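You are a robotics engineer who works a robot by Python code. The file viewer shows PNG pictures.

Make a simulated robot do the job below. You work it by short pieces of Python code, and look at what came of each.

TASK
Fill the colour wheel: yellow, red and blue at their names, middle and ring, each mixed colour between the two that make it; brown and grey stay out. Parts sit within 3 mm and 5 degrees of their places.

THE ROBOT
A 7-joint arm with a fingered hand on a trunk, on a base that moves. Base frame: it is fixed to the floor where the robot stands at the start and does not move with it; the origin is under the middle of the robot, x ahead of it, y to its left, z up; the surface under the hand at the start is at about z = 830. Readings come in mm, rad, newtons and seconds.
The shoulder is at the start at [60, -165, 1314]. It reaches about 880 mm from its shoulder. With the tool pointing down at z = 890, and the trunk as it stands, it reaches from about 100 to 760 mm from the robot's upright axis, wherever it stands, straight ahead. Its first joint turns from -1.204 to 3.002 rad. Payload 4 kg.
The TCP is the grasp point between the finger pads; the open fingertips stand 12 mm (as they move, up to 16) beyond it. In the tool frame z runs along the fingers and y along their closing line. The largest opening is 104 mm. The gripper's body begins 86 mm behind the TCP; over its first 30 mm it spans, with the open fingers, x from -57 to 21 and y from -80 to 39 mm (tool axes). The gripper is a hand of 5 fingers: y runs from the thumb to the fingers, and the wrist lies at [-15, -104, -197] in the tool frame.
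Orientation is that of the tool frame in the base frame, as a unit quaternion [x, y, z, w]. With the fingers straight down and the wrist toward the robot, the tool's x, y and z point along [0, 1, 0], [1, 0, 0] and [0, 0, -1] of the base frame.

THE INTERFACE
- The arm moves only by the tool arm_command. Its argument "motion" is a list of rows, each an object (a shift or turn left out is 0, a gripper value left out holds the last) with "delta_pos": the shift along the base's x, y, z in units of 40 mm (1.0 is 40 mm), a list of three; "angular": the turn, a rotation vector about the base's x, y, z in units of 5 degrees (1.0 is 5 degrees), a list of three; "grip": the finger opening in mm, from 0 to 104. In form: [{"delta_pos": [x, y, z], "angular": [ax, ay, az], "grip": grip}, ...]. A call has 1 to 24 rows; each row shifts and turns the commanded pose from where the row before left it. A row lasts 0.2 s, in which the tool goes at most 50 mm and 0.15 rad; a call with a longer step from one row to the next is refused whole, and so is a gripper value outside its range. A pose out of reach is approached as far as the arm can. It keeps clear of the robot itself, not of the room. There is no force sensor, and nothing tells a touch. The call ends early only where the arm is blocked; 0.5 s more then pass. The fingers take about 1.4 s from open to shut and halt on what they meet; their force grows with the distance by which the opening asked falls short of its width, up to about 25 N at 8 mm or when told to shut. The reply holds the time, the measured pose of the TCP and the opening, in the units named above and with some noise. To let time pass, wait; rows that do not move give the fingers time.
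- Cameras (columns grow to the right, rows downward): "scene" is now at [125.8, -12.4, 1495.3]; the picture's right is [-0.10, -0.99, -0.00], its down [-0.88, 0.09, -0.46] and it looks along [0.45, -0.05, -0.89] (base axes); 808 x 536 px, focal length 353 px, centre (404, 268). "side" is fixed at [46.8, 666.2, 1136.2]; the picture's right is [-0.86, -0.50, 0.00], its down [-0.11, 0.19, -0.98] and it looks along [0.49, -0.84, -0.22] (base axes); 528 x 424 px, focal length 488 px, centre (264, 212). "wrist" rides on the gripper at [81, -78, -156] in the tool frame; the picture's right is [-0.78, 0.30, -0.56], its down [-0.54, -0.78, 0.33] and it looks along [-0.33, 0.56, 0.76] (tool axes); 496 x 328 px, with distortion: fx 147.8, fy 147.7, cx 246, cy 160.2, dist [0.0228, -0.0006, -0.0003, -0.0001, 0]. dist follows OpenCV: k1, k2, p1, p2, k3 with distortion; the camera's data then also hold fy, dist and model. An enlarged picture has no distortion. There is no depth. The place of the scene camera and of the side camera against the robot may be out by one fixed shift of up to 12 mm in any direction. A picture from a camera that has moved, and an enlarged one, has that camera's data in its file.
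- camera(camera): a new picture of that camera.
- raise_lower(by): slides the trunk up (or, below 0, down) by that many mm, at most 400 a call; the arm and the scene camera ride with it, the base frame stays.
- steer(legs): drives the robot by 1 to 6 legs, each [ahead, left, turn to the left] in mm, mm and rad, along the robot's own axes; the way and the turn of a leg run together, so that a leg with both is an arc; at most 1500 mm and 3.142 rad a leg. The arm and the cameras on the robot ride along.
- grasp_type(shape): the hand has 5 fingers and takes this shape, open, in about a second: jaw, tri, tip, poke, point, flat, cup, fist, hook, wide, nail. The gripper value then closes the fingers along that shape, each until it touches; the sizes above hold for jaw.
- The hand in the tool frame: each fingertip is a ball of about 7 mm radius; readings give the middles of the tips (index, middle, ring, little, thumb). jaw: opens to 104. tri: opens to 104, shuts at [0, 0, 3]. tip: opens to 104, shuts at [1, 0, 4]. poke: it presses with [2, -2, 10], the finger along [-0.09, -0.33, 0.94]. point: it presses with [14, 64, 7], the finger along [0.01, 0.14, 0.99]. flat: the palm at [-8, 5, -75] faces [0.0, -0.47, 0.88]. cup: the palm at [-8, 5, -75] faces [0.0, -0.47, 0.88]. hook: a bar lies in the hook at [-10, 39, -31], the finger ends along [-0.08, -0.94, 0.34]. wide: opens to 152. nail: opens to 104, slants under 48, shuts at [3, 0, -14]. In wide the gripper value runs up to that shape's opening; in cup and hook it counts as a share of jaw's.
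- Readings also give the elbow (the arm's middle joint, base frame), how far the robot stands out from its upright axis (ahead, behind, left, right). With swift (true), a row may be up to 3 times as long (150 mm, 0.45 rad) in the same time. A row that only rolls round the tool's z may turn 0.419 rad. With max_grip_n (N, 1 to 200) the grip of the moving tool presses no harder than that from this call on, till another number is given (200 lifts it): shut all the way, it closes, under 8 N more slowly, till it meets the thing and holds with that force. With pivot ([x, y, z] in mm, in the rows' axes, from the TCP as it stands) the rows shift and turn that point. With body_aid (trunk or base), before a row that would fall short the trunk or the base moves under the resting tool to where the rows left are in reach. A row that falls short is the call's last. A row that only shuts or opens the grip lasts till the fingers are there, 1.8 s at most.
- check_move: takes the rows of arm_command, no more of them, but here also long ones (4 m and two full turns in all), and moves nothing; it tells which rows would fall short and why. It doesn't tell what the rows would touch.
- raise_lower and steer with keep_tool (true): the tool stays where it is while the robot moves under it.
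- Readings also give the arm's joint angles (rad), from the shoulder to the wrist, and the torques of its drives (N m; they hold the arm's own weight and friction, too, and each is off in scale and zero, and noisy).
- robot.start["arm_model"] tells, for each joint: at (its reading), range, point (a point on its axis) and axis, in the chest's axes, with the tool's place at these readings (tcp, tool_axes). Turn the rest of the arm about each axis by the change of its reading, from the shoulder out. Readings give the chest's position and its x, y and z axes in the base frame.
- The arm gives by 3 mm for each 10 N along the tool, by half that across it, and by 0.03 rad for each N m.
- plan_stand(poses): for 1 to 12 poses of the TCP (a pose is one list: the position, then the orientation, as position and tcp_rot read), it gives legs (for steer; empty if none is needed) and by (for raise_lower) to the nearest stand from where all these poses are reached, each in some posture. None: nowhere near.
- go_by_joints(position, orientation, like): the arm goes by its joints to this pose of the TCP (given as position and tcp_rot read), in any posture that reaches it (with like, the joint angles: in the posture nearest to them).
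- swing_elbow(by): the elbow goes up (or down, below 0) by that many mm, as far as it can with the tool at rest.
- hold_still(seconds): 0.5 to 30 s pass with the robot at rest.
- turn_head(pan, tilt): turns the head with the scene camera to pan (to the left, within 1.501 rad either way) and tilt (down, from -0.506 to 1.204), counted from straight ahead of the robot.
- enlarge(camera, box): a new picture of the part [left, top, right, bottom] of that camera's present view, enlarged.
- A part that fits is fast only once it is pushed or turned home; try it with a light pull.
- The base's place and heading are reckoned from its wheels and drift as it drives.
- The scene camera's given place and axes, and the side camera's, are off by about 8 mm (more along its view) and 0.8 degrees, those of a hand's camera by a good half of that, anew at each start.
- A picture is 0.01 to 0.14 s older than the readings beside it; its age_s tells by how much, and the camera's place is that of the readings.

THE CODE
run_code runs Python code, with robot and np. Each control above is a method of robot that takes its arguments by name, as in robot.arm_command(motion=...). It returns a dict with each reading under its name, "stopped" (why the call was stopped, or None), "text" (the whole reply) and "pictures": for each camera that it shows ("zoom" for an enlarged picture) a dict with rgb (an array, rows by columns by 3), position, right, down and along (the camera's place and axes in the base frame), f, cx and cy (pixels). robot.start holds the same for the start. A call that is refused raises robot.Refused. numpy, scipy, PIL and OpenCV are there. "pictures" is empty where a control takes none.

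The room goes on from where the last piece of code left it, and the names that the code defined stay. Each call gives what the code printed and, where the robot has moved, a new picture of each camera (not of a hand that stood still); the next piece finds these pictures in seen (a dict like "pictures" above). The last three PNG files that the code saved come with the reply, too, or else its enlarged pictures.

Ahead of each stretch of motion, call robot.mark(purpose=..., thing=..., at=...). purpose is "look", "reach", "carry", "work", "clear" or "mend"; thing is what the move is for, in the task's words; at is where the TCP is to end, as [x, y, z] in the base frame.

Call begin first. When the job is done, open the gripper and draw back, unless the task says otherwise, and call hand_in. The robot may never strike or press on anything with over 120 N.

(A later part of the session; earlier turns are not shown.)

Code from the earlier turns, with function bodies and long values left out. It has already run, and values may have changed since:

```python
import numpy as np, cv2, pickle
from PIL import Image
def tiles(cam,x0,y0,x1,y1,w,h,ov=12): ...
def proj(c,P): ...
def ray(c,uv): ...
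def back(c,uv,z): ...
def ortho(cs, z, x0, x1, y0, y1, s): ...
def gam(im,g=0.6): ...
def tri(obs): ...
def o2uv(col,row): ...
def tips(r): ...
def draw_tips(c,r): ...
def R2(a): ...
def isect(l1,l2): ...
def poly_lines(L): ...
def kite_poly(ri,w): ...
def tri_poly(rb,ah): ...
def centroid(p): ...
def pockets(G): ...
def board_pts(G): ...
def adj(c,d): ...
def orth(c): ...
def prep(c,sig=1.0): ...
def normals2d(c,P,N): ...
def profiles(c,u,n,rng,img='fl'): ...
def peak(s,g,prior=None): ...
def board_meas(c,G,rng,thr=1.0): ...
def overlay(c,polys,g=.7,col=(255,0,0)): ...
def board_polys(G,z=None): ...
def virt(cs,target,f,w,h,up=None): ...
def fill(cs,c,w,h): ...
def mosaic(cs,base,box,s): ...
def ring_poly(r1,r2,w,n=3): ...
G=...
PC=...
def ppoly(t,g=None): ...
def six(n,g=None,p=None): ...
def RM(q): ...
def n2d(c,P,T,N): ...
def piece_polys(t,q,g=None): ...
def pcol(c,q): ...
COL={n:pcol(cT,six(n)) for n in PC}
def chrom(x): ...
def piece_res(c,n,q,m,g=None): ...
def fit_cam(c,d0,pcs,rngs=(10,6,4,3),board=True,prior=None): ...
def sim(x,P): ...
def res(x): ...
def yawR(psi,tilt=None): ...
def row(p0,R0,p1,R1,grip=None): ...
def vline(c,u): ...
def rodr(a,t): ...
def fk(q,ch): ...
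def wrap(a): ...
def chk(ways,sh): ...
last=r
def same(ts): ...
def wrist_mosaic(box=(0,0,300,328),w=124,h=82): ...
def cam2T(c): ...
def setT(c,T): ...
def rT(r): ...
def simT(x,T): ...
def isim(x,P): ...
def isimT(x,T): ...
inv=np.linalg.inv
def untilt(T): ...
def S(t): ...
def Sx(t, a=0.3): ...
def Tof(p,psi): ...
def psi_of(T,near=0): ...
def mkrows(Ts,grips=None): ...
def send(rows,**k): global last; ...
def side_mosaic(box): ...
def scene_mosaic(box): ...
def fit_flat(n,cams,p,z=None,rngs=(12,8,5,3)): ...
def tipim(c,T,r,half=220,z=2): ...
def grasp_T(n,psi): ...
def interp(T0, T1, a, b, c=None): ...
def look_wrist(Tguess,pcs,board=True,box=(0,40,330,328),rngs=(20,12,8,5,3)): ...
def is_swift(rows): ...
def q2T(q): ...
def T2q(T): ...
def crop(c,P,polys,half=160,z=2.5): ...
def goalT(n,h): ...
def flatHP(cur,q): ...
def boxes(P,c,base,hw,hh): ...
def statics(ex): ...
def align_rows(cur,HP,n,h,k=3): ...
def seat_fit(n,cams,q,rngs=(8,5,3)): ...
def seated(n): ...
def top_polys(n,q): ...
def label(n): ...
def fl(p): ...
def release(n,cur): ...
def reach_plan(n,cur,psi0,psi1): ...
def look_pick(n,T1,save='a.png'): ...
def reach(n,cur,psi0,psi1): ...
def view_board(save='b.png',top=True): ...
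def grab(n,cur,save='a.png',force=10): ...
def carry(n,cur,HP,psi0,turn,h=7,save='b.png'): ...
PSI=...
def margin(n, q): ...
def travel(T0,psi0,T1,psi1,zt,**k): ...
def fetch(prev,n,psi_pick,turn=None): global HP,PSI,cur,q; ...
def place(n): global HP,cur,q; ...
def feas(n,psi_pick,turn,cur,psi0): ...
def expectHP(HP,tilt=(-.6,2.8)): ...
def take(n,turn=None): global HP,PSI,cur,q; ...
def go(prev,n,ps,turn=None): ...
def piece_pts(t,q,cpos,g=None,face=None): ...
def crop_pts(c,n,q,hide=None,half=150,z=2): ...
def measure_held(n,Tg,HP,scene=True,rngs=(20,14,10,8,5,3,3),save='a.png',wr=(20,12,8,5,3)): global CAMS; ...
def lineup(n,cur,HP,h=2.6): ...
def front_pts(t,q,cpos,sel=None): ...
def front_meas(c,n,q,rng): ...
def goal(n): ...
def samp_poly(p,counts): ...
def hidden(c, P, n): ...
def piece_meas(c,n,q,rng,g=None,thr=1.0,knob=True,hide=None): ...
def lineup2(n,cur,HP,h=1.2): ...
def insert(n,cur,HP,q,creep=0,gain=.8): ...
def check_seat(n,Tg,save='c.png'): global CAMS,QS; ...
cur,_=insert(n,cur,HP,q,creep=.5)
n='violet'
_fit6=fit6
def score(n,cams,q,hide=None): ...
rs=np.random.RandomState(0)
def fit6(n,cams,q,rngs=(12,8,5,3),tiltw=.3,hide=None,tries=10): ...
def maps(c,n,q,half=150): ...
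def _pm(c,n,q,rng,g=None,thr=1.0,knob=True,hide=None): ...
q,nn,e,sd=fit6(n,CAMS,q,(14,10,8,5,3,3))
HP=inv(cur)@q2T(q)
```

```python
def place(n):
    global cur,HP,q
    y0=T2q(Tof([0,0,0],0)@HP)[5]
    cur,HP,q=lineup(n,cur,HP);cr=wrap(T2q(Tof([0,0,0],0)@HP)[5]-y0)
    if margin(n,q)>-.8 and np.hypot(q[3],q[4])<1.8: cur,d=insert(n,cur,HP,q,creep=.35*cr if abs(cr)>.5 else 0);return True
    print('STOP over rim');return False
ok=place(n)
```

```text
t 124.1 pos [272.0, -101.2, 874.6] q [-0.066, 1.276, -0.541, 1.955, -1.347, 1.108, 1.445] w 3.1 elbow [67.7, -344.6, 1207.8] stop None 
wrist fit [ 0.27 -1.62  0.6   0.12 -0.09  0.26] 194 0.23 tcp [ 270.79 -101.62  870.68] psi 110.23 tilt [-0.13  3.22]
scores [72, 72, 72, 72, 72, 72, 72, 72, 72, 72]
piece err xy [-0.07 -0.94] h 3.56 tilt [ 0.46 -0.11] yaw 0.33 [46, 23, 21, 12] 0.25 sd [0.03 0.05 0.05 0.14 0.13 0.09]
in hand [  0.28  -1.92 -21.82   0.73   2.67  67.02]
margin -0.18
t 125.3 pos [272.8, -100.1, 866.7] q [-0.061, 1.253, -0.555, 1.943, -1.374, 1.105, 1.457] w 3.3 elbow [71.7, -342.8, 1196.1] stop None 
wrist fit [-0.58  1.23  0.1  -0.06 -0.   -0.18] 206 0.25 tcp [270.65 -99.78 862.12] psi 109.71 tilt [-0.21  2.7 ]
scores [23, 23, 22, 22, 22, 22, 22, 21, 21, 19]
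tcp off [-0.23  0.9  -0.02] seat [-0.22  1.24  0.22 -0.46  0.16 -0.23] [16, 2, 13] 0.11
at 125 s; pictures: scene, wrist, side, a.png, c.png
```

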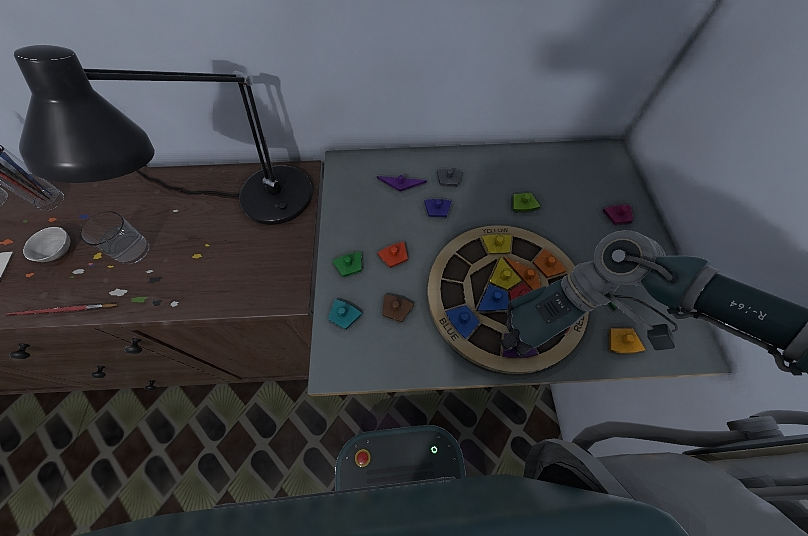

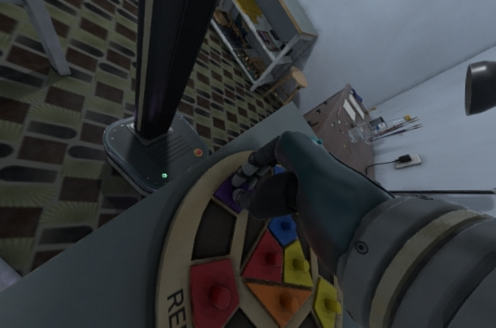

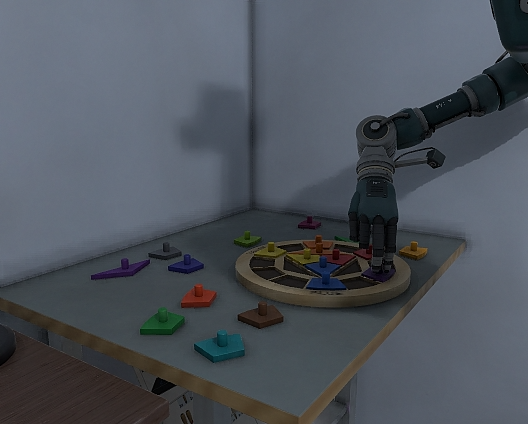

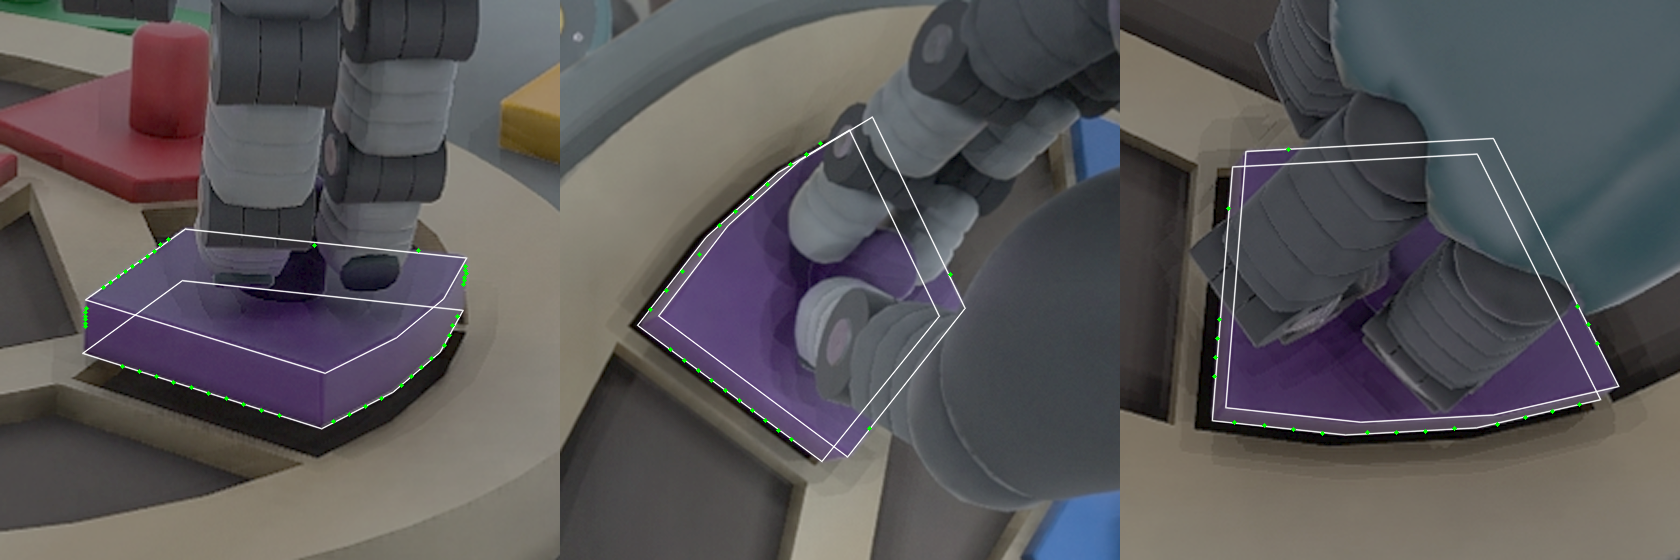

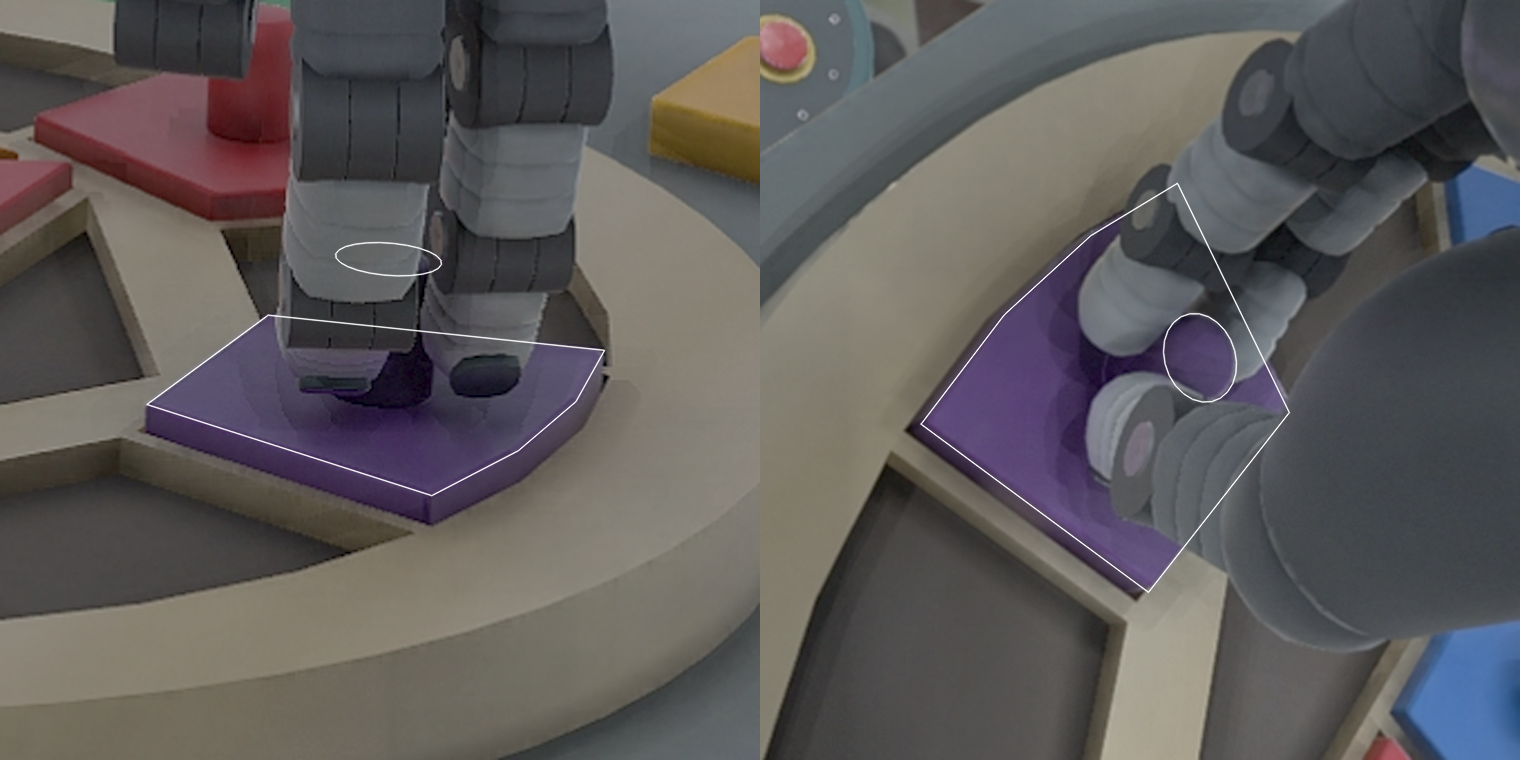

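```python
insert.__defaults__=(0,.6)
for k,ps,tn in[('green',60,42),('red-orange',95,-113),('violet triangle',30,9),('green triangle',25,-25),('yellow-green',55,-154),('blue-green',0,121),('yellow-orange',-35,153)]:
    print(k,ps,feas(k,ps,tn,cur,psi_of(cur,PSI)))
```

```text
green 60 None
red-orange 95 row 9 (row 9: joint 5, 7 at its end (1 is at the shoulder); short by 1.0 mm and 0.122 rad; another posture of the arm reaches the last pose; with body_aid the robot looks for a place from which the rows are in reach)
violet triangle 30 None
green triangle 25 row 6, 7, 8, 9 (row 6: joint 1, 2 at its end (1 is at the shoulder); short by 5.0 mm and 0.017 rad; another posture of the arm reaches the last pose; with body_aid the robot looks for a place from which the rows are in reach)
yellow-green 55 row 6, 7, 8, 9, 10 (row 6: joint 5, 7 at its end (1 is at the shoulder); short by 56.0 mm and 0.803 rad; another posture of the arm reaches the last pose; with body_aid the robot looks for a place from which the rows are in reach)
blue-green 0 row 3, 4, 5, 6 (row 3: joint 5, 7 at its end (1 is at the shoulder); short by 114.0 mm and 0.646 rad; another posture of the arm reaches the last pose; with body_aid the robot looks for a place from which the rows are in reach)
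yellow-orange -35 None
at 125 s; pictures: scene, wrist, side
```

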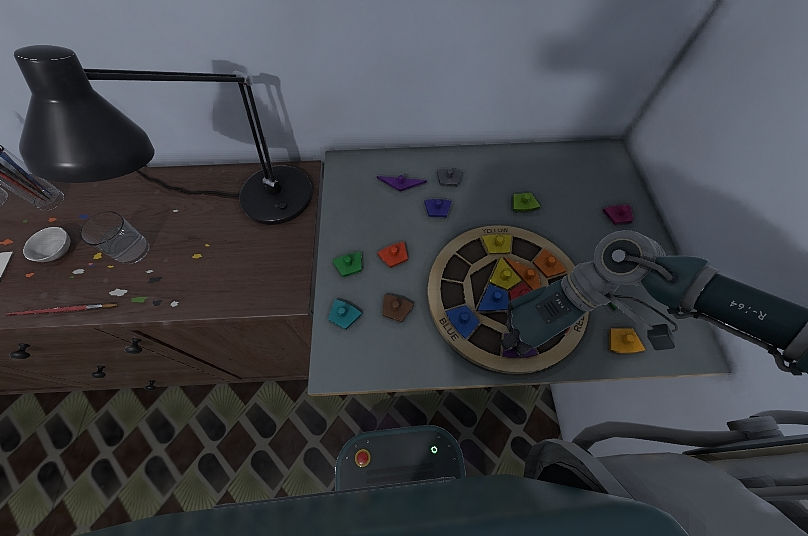

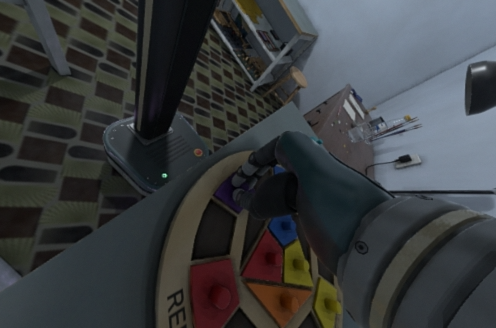

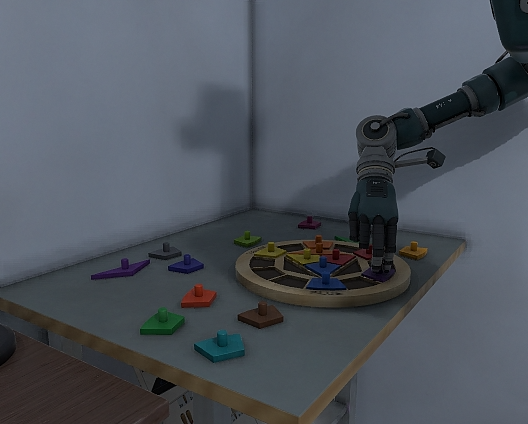

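```python
n='green';ok=go('violet',n,72)
```

```text
t 127.0 pos [272.5, -100.5, 865.5] q [-0.061, 1.253, -0.557, 1.941, -1.375, 1.105, 1.457] w 28.2 elbow [66.3, -342.5, 1195.2] stop None 
t 130.4 pos [478.2, 197.6, 874.1] q [0.518, 0.363, -0.845, 1.63, -2.231, 1.138, 2.648] w 35.4 elbow [231.7, -126.7, 1040.5] stop None 
wrist fit [ 0.46  2.36 -0.38 -0.73  0.08  0.22] 174 0.32 tcp [480.19 203.17 867.88] psi 72.22 tilt [-0.07 -0.73]
green moved by [-0.17  0.02 -0.22] [55, 35] 0.33 tcp off [ 0.06  0.68 -1.12]
t 132.8 pos [478.2, 197.2, 855.0] q [0.496, 0.358, -0.846, 1.585, -2.224, 1.091, 2.602] w 5.9 elbow [222.9, -125.7, 1039.1] stop None 
[[8.8, 7.5, 4.4], [-8.6, 10.7, 3.6], [0.5, -10.7, 2.1]]
wrist fit [ 0.46 -1.89  0.29  0.31 -0.03  0.07] 133 0.22 tcp [480.45 201.62 848.91] psi 72.29 tilt [0.03 0.31]
scores [55, 54, 54, 53, 53, 53, 53, 53, 52, 37]
gripped [ 1.07 -0.98 -0.04  0.02 -0.43  0.42] [44, 28, 20] 0.35 tcp off [ 0.49 -0.89  0.62]
in hand [  0.38  -0.91 -22.45  -0.47   0.16 -57.49]
t 135.6 pos [437.0, -17.3, 880.0] q [0.538, 0.74, -0.733, 1.506, -1.553, 1.517, 1.58] w 4.0 elbow [208.2, -241.5, 1100.4] stop None 
wrist fit [-0.34 -0.68 -0.56  0.58  0.31 -0.1 ] 467 0.22 tcp [437.27 -14.31 875.17] psi 114.27 tilt [-2.01  2.88]
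scores [70, 70, 70, 70, 70, 69, 69, 69, 69, 59]
piece err xy [-2.01  0.99] h 6.85 tilt [0.54 2.57] yaw 1.79 [47, 30, 25, 17] 0.33 sd [0.04 0.04 0.03 0.11 0.1  0.11]
in hand [ -0.2   -0.12 -22.98   1.48   1.91 -55.66]
at 136 s; pictures: scene, wrist, side, a.png, b.png
```

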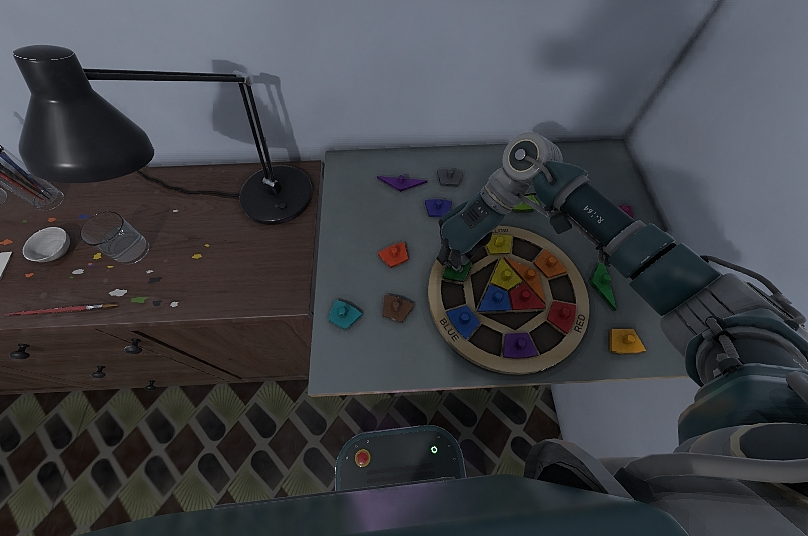

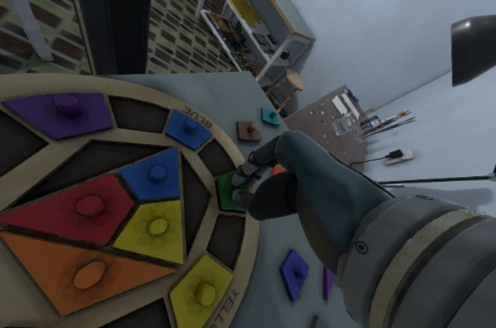

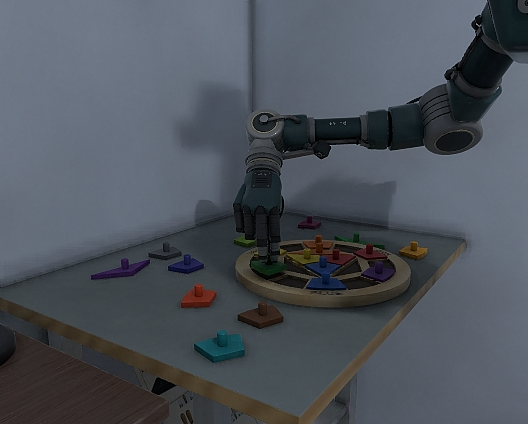

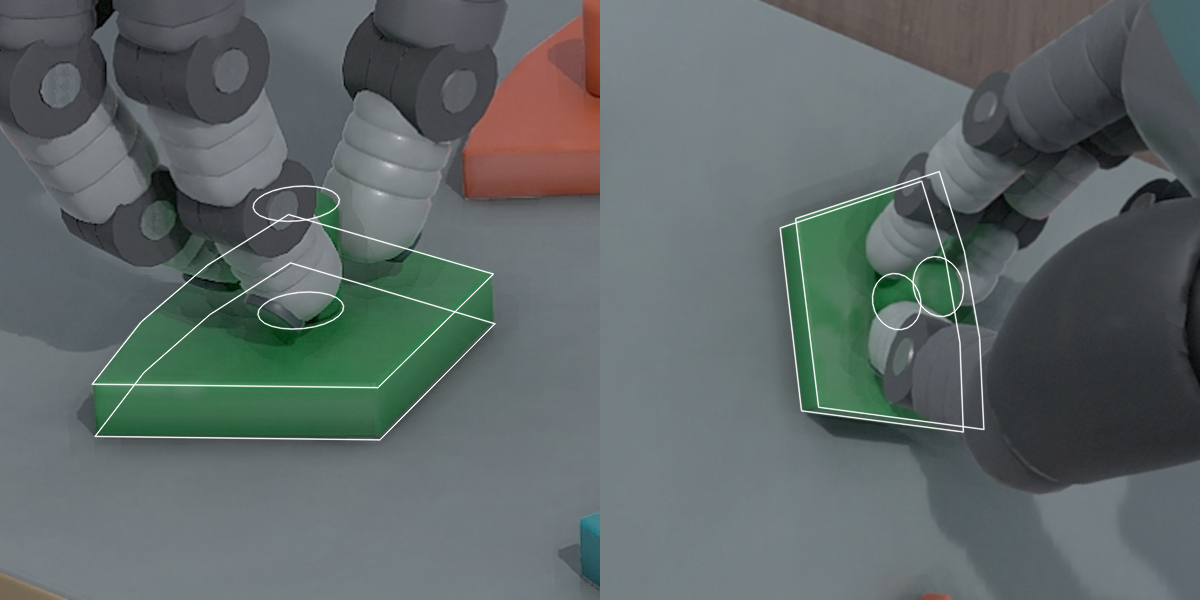

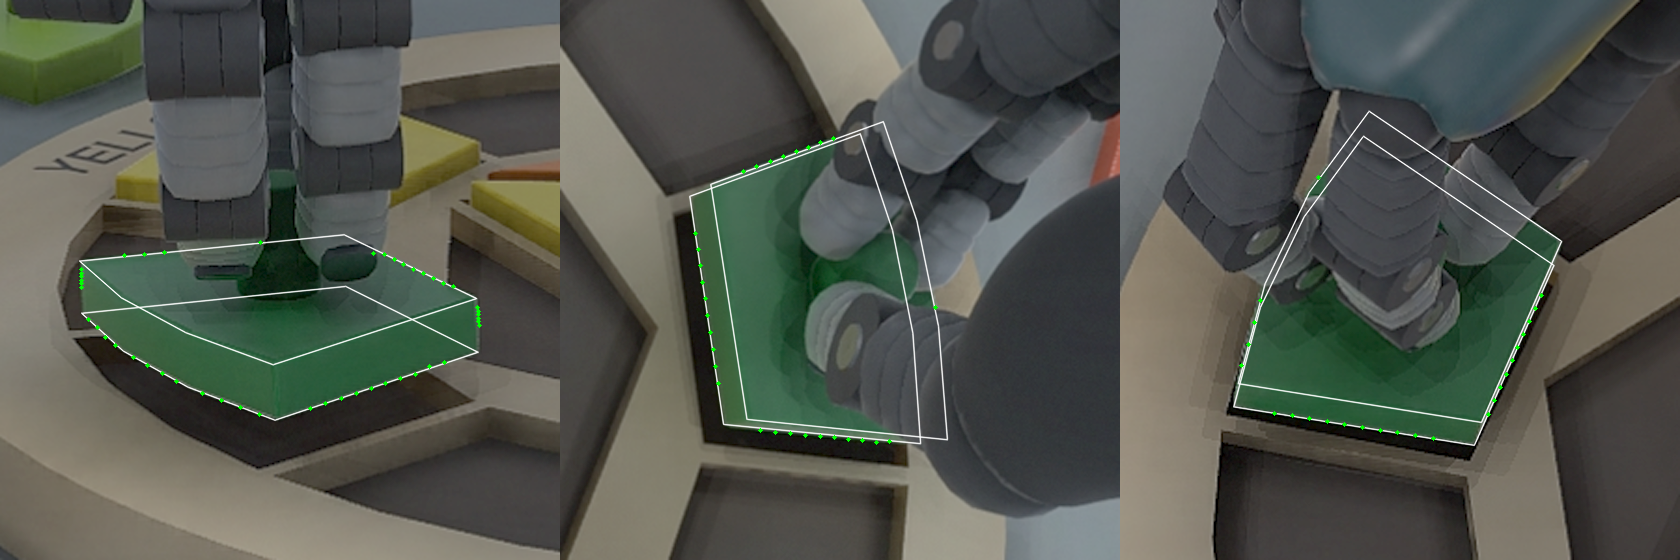

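```python
ok=place(n)
for k,ps,tn in[('red-orange',95,-113),('red-orange',115,-113),('red-orange',130,-113),('violet triangle',30,9),('violet triangle',50,9),('green triangle',25,-25),('green triangle',45,-25),('yellow-orange',-35,153)]:
    print(k,ps,feas(k,ps,tn,cur,psi_of(cur,PSI)))
```

```text
t 136.5 pos [436.8, -18.2, 874.4] q [0.51, 0.759, -0.726, 1.546, -1.583, 1.461, 1.595] w 5.1 elbow [197.9, -248.8, 1100.1] stop None 
wrist fit [ 0.29  0.27  0.74 -0.17  0.09 -0.  ] 470 0.25 tcp [438.28 -15.27 871.28] psi 112.57 tilt [0.55 2.16]
scores [76, 76, 75, 75, 75, 75, 75, 75, 75, 74]
piece err xy [ 0.84 -0.04] h 2.97 tilt [-0.32 -1.14] yaw -3.33 [46, 27, 25, 16] 0.31 sd [0.04 0.04 0.04 0.11 0.15 0.11]
in hand [ -0.31  -0.96 -22.96   0.4    2.52 -58.96]
margin -1.15
STOP over rim
red-orange 95 row 9 (row 9: joint 5, 7 at its end (1 is at the shoulder); short by 1.0 mm and 0.122 rad; another posture of the arm reaches the last pose; with body_aid the robot looks for a place from which the rows are in reach)
red-orange 115 None
red-orange 130 None
violet triangle 30 None
violet triangle 50 None
green triangle 25 row 6, 7, 8, 9 (row 6: joint 1, 2 at its end (1 is at the shoulder); short by 4.0 mm and 0.0 rad; another posture of the arm reaches the last pose; with body_aid the robot looks for a place from which the rows are in reach)
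green triangle 45 None
yellow-orange -35 None
at 137 s; pictures: scene, wrist, side, a.png
```

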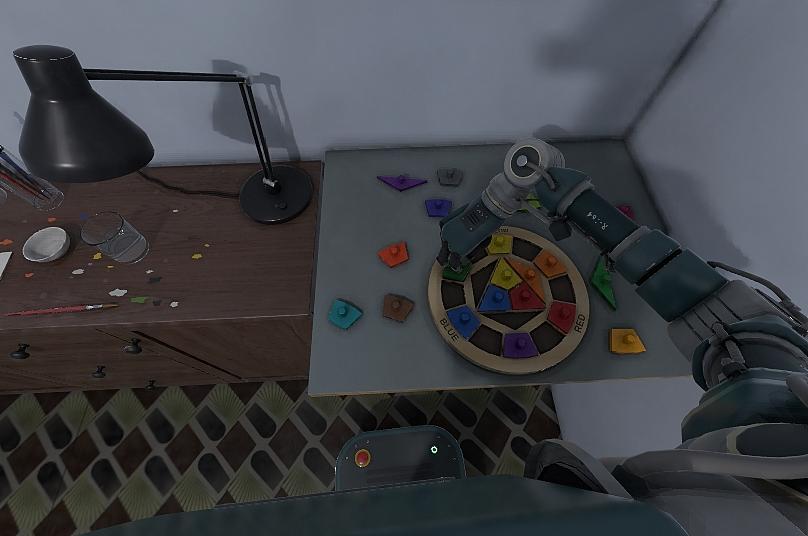

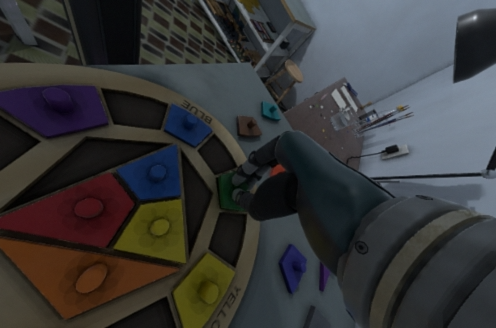

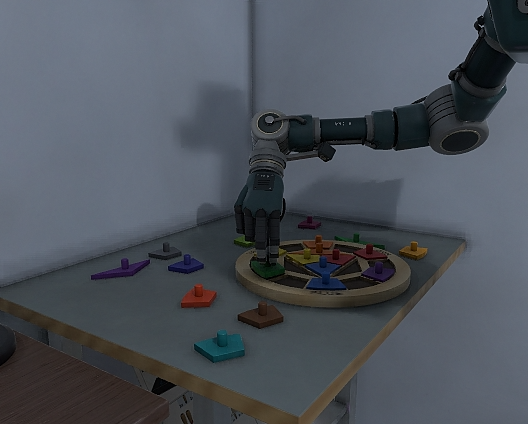

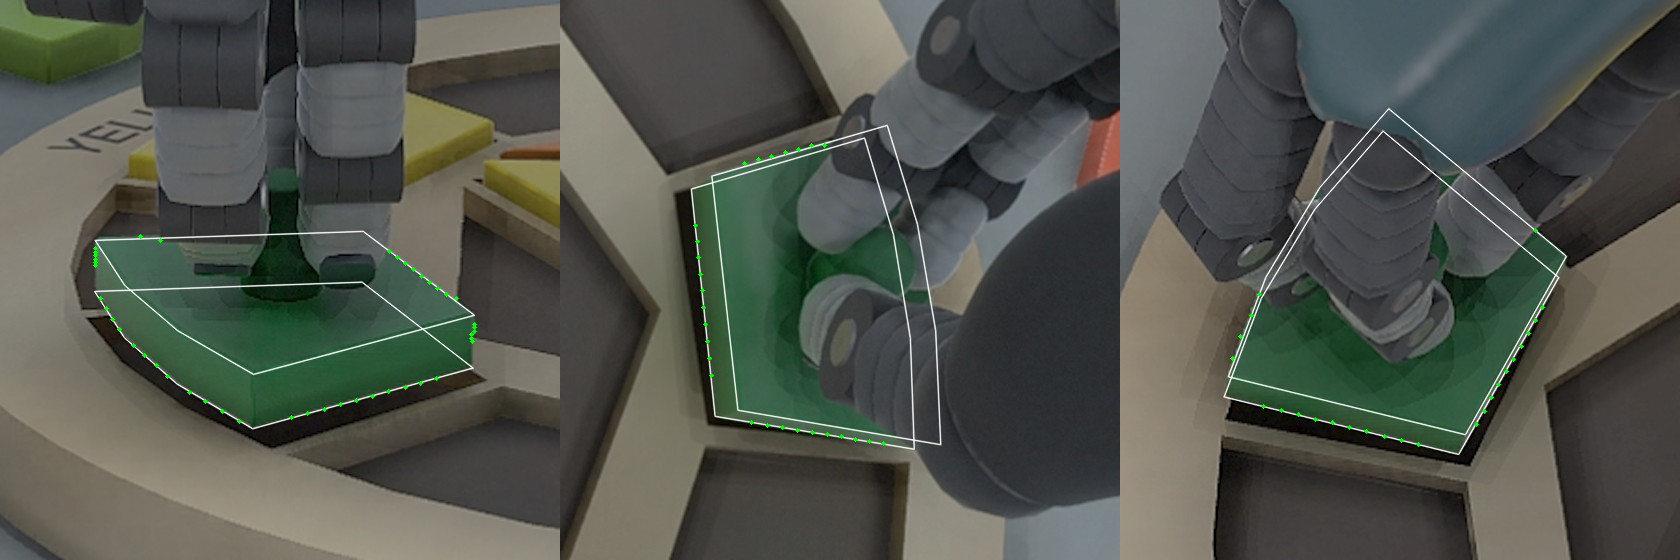

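```python
print(last['fingertips'])
cur,HP,q=lineup2(n,cur,HP,1.5);print(last['fingertips'])
if margin(n,q)>-.8: cur,_=insert(n,cur,HP,q)
```

```text
[[9.0, 7.0, 4.0], [-8.9, 9.3, 3.5], [-25.5, -3.9, -66.0], [-37.5, -4.5, -70.3], [0.8, -9.5, 2.0]]
t 137.4 pos [437.5, -18.1, 873.0] q [0.536, 0.74, -0.744, 1.506, -1.571, 1.506, 1.548] w 5.1 elbow [204.3, -240.5, 1101.0] stop None 
wrist fit [-0.23 -0.19 -0.38 -0.06 -0.04 -0.22] 463 0.23 tcp [438.28 -15.89 869.35] psi 115.64 tilt [-0.68  2.39]
scores [74, 74, 74, 74, 74, 74, 74, 74, 74, 73]
piece err xy [ 0.45 -0.38] h 0.88 tilt [-0.   -0.04] yaw -0.39 [46, 27, 25, 11] 0.28 sd [0.04 0.04 0.04 0.12 0.12 0.11]
in hand [ -0.24  -1.12 -23.12   0.38   2.47 -59.14]
margin 0.12
[[9.0, 7.0, 4.0], [-8.9, 9.3, 3.5], [-25.5, -3.9, -66.0], [-37.5, -4.5, -70.3], [0.8, -9.5, 2.0]]
t 138.4 pos [437.2, -17.8, 866.7] q [0.536, 0.731, -0.749, 1.485, -1.574, 1.504, 1.527] w 5.1 elbow [204.5, -241.7, 1097.8] stop None 
wrist fit [ 0.68 -0.67 -0.44  0.1   0.01  0.09] 445 0.2 tcp [438.51 -16.01 863.21] psi 116.13 tilt [-0.75  2.48]
scores [26, 26, 26, 25, 23, 23, 23, 23, 23, 21]
tcp off [ 0.48 -0.34 -0.26] seat [ 0.48 -1.   -0.04  0.05 -0.37 -0.11] [15, 8, 17] 0.19
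at 138 s; pictures: scene, wrist, side, a.png, c.png
```

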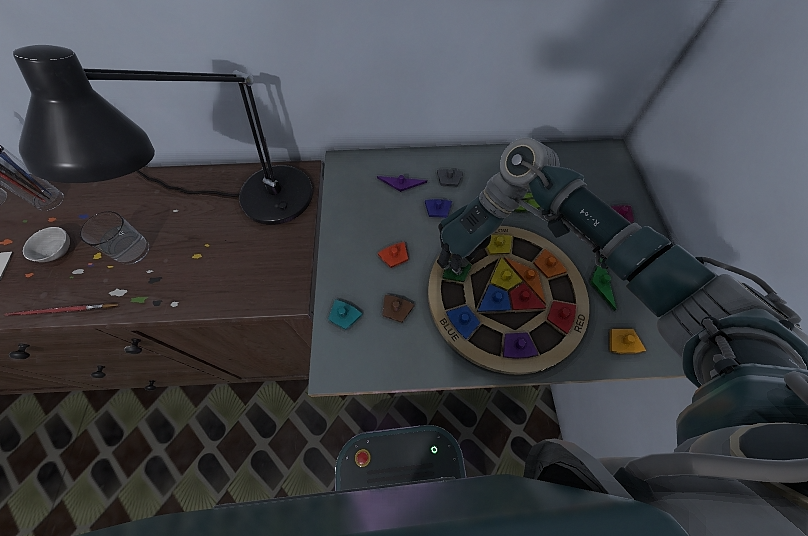

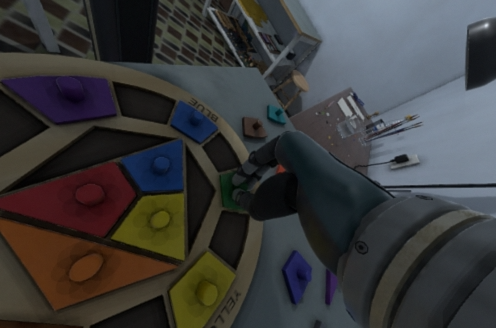

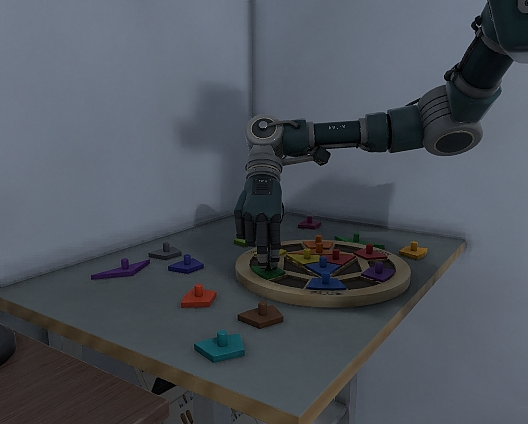

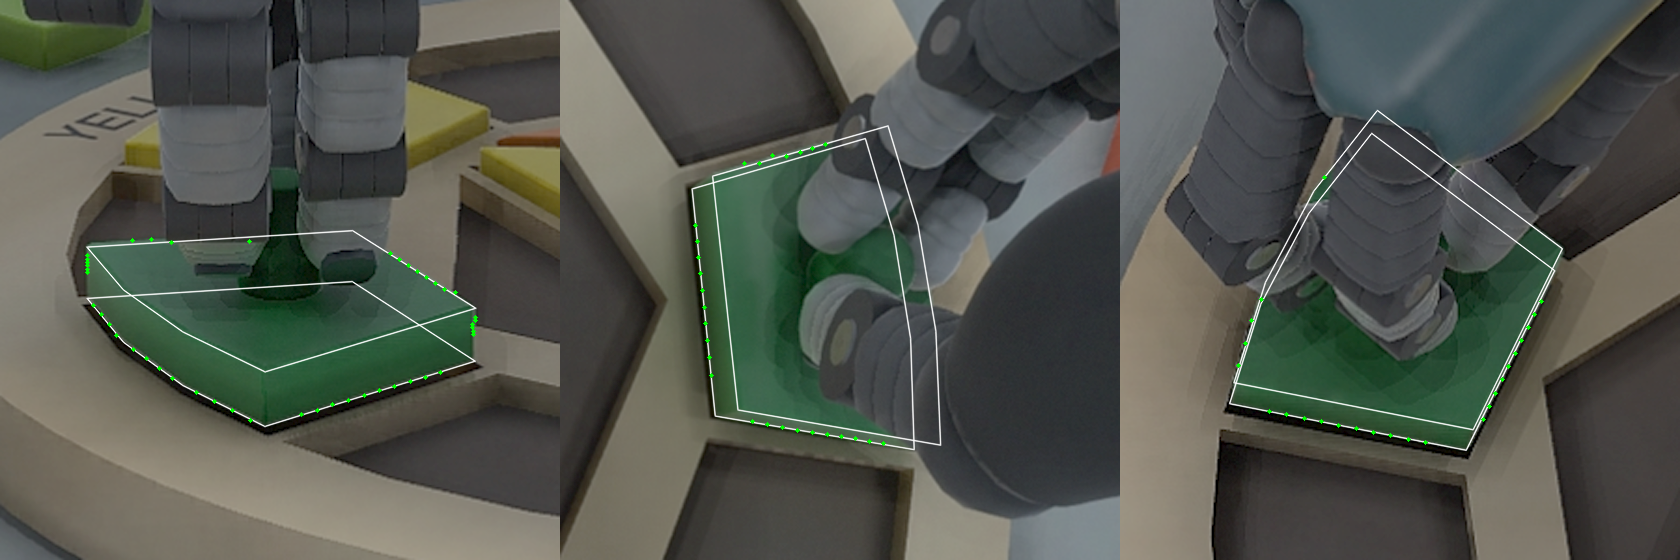

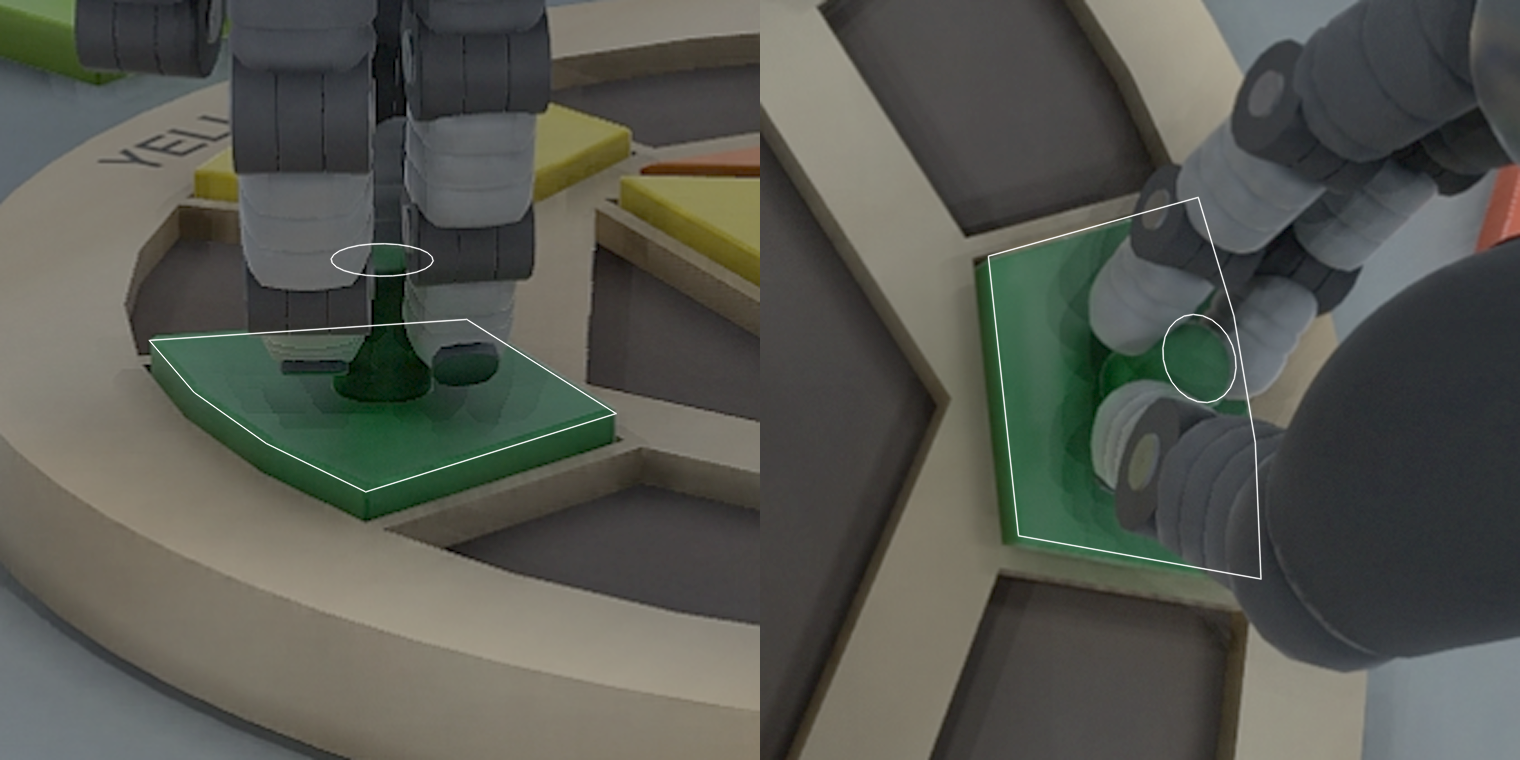

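```python
n='violet triangle';ok=go('green',n,48)
```

```text
t 140.1 pos [437.3, -17.7, 866.3] q [0.536, 0.731, -0.749, 1.485, -1.576, 1.504, 1.527] w 30.2 elbow [204.5, -241.7, 1097.8] stop None 
t 142.8 pos [681.5, 71.7, 872.2] q [0.848, 0.298, -0.752, 0.911, -2.072, 0.963, 2.522] w 36.2 elbow [316.6, -107.1, 1106.9] stop None swift
wrist fit [ 0.52  0.02 -0.03  0.19  0.11  0.14] 113 0.22 tcp [685.8   74.13 868.77] psi 48.14 tilt [-0.11  0.19]
violet triangle moved by [ 0.14 -0.05 -0.09] [92, 62] 0.33 tcp off [ 0.2   0.82 -0.23]
t 145.4 pos [681.0, 70.1, 853.9] q [0.84, 0.276, -0.75, 0.843, -2.056, 0.922, 2.464] w 2.5 elbow [316.0, -102.1, 1105.1] stop None 
[[10.3, 6.9, 4.3], [-8.4, 9.0, 4.1], [-0.3, -11.6, 3.0]]
wrist fit [ 0.93 -0.43 -0.16 -0.08  0.18  0.04] 102 0.3 tcp [686.17  72.67 847.78] psi 48.18 tilt [-0.18 -0.08]
scores [118, 118, 118, 118, 118, 118, 117, 117, 116, 74]
gripped [ 0.56 -0.57  0.05 -0.4  -0.33  0.32] [77, 55, 34] 0.31 tcp off [ 0.42 -0.59 -0.51]
in hand [  0.58  -0.42 -21.23  -0.59  -0.1  119.62]
t 149.2 pos [324.3, -103.7, 880.4] q [-0.325, 1.428, -0.435, 2.075, -1.578, 0.401, 2.375] w 2.1 elbow [59.5, -356.5, 1254.4] stop None 
wrist fit [-1.1  -0.76  0.91 -0.21 -0.07 -0.09] 501 0.23 tcp [ 324.5  -103.42  876.52] psi 57.16 tilt [1.08 2.47]
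scores [129, 129, 129, 129, 129, 129, 129, 129, 129, 129]
piece err xy [-0.54 -1.15] h 9.85 tilt [0.54 0.16] yaw -4.82 [63, 56, 48, 17] 0.32 sd [0.03 0.05 0.05 0.08 0.15 0.05]
in hand [  0.2   -0.44 -21.32  -0.01   2.3  114.89]
at 149 s; pictures: scene, wrist, side, a.png, b.png
```

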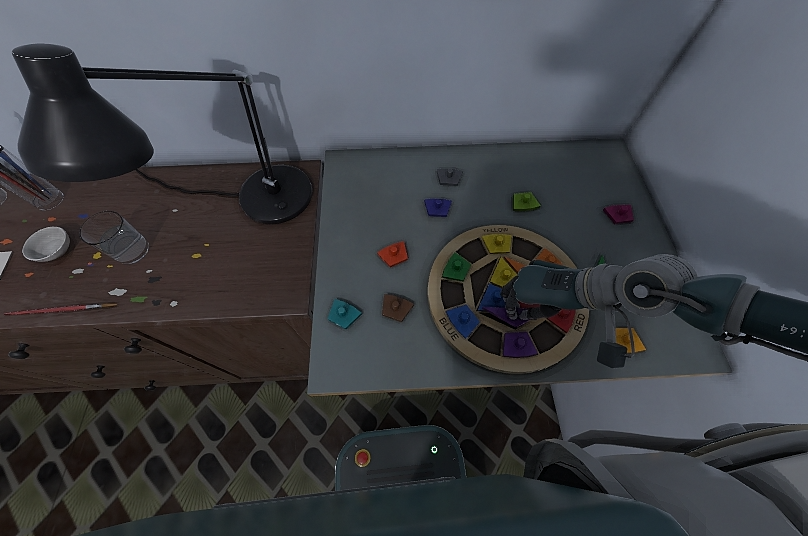

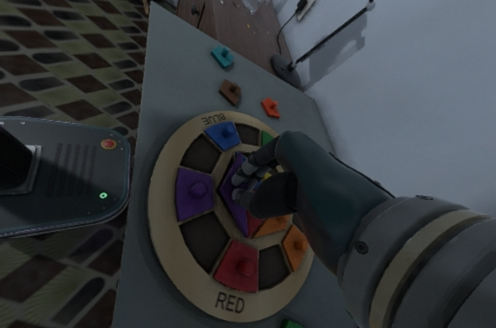

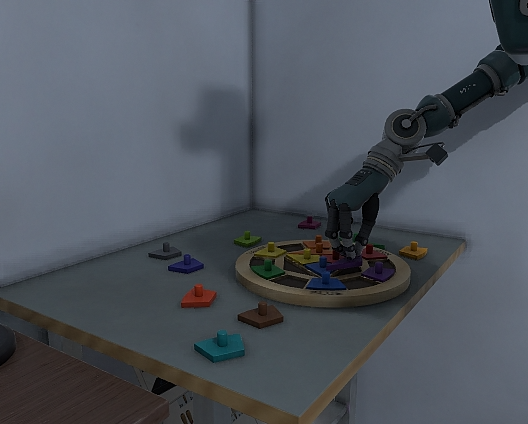

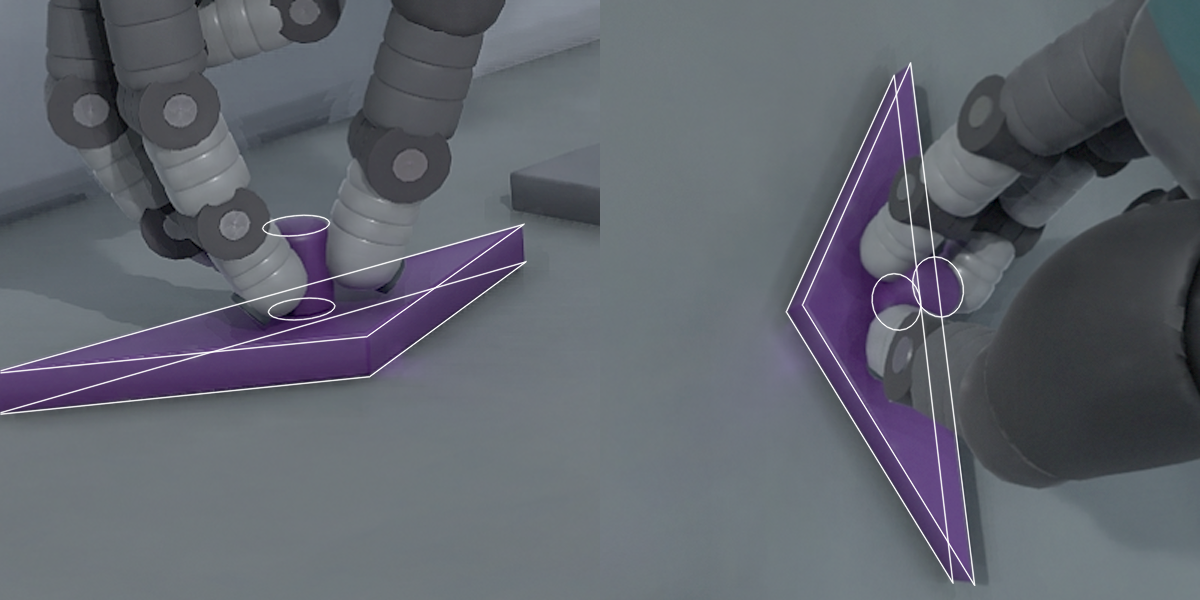

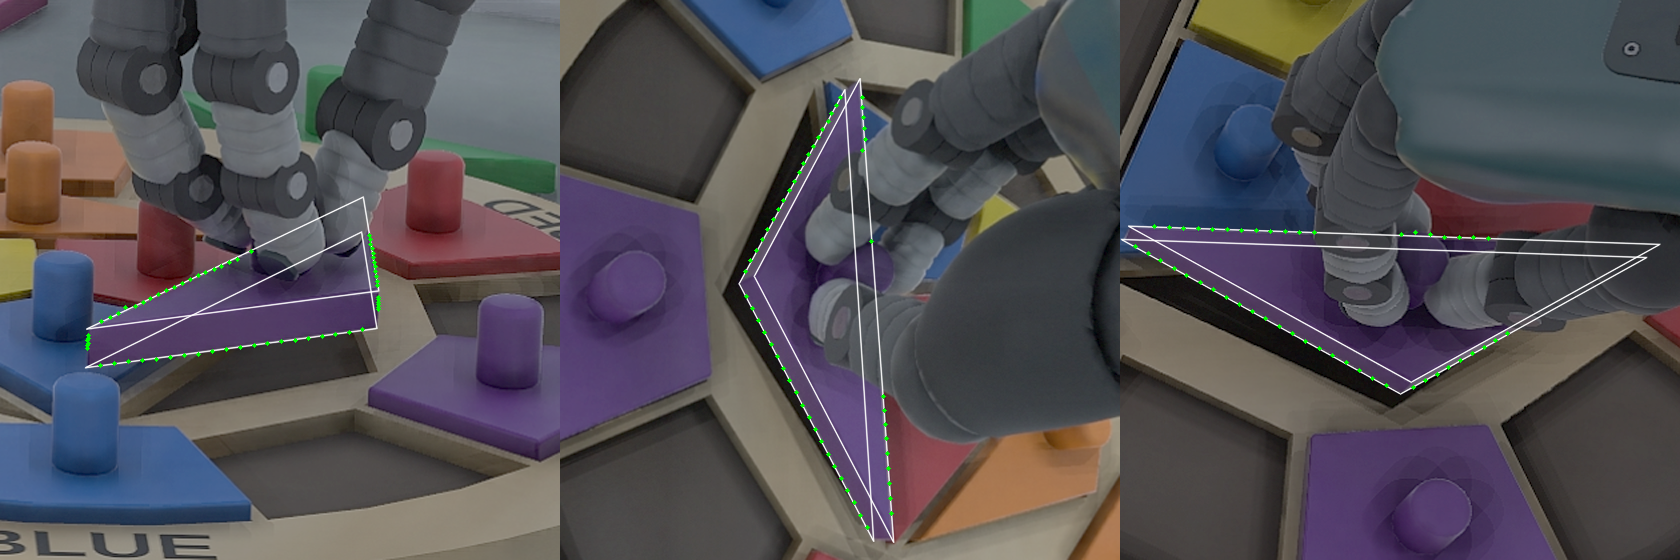

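```python
def place(n):
    global cur,HP,q
    yh=lambda:T2q(Tof([0,0,0],0)@HP)[5]
    lim=-.45 if PC[n][0]=='t' else -.8
    y0=yh();cur,HP,q=lineup(n,cur,HP);cr=wrap(yh()-y0)
    if not(margin(n,q)>lim and np.hypot(q[3],q[4])<1.8):
        if margin(n,q)<-3.5 or np.hypot(q[3],q[4])>3 or q[2]-G['zb']<1: print('STOP over rim');return False
        y0=yh();cur,HP,q=lineup2(n,cur,HP,1.4);cr=wrap(yh()-y0)
        if not(margin(n,q)>lim-.3 and np.hypot(q[3],q[4])<1.8): print('STOP over rim');return False
    cur,d=insert(n,cur,HP,q,creep=np.clip(.3*cr,-.4,.4) if abs(cr)>.5 else 0);return True
ok=place(n)
```

```text
t 150.4 pos [325.4, -102.0, 873.0] q [-0.286, 1.372, -0.438, 2.04, -1.529, 0.487, 2.239] w 2.2 elbow [56.5, -355.0, 1233.8] stop None 
wrist fit [-0.63  0.79 -0.61  0.18 -0.19 -0.21] 425 0.18 tcp [ 325.07 -101.28  869.14] psi 61.79 tilt [1.27 2.21]
scores [122, 121, 121, 121, 121, 121, 121, 121, 121, 120]
piece err xy [0.46 0.29] h 2.82 tilt [-0.24 -2.17] yaw 2.51 [54, 56, 52, 19] 0.27 sd [0.03 0.06 0.05 0.09 0.18 0.06]
in hand [ -0.19  -1.06 -20.96  -1.95   1.73 117.65]
margin -2.42
t 150.9 pos [326.2, -102.4, 873.5] q [-0.267, 1.363, -0.443, 2.033, -1.543, 0.513, 2.3] w 2.2 elbow [57.0, -352.5, 1234.2] stop None 
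wrist fit [ 0.03 -1.17  0.44  0.04 -0.09  0.51] 432 0.2 tcp [ 325.39 -101.73  868.39] psi 59.72 tilt [-0.72  2.52]
scores [123, 123, 123, 123, 123, 122, 122, 122, 122, 122]
piece err xy [0.42 0.15] h 1.54 tilt [1.21 0.3 ] yaw 1.14 [54, 55, 48, 20] 0.31 sd [0.03 0.06 0.05 0.08 0.16 0.07]
in hand [  0.19  -1.29 -21.46  -1.03   0.92 118.28]
margin -0.94
STOP over rim
at 151 s; pictures: scene, wrist, side, a.png
```

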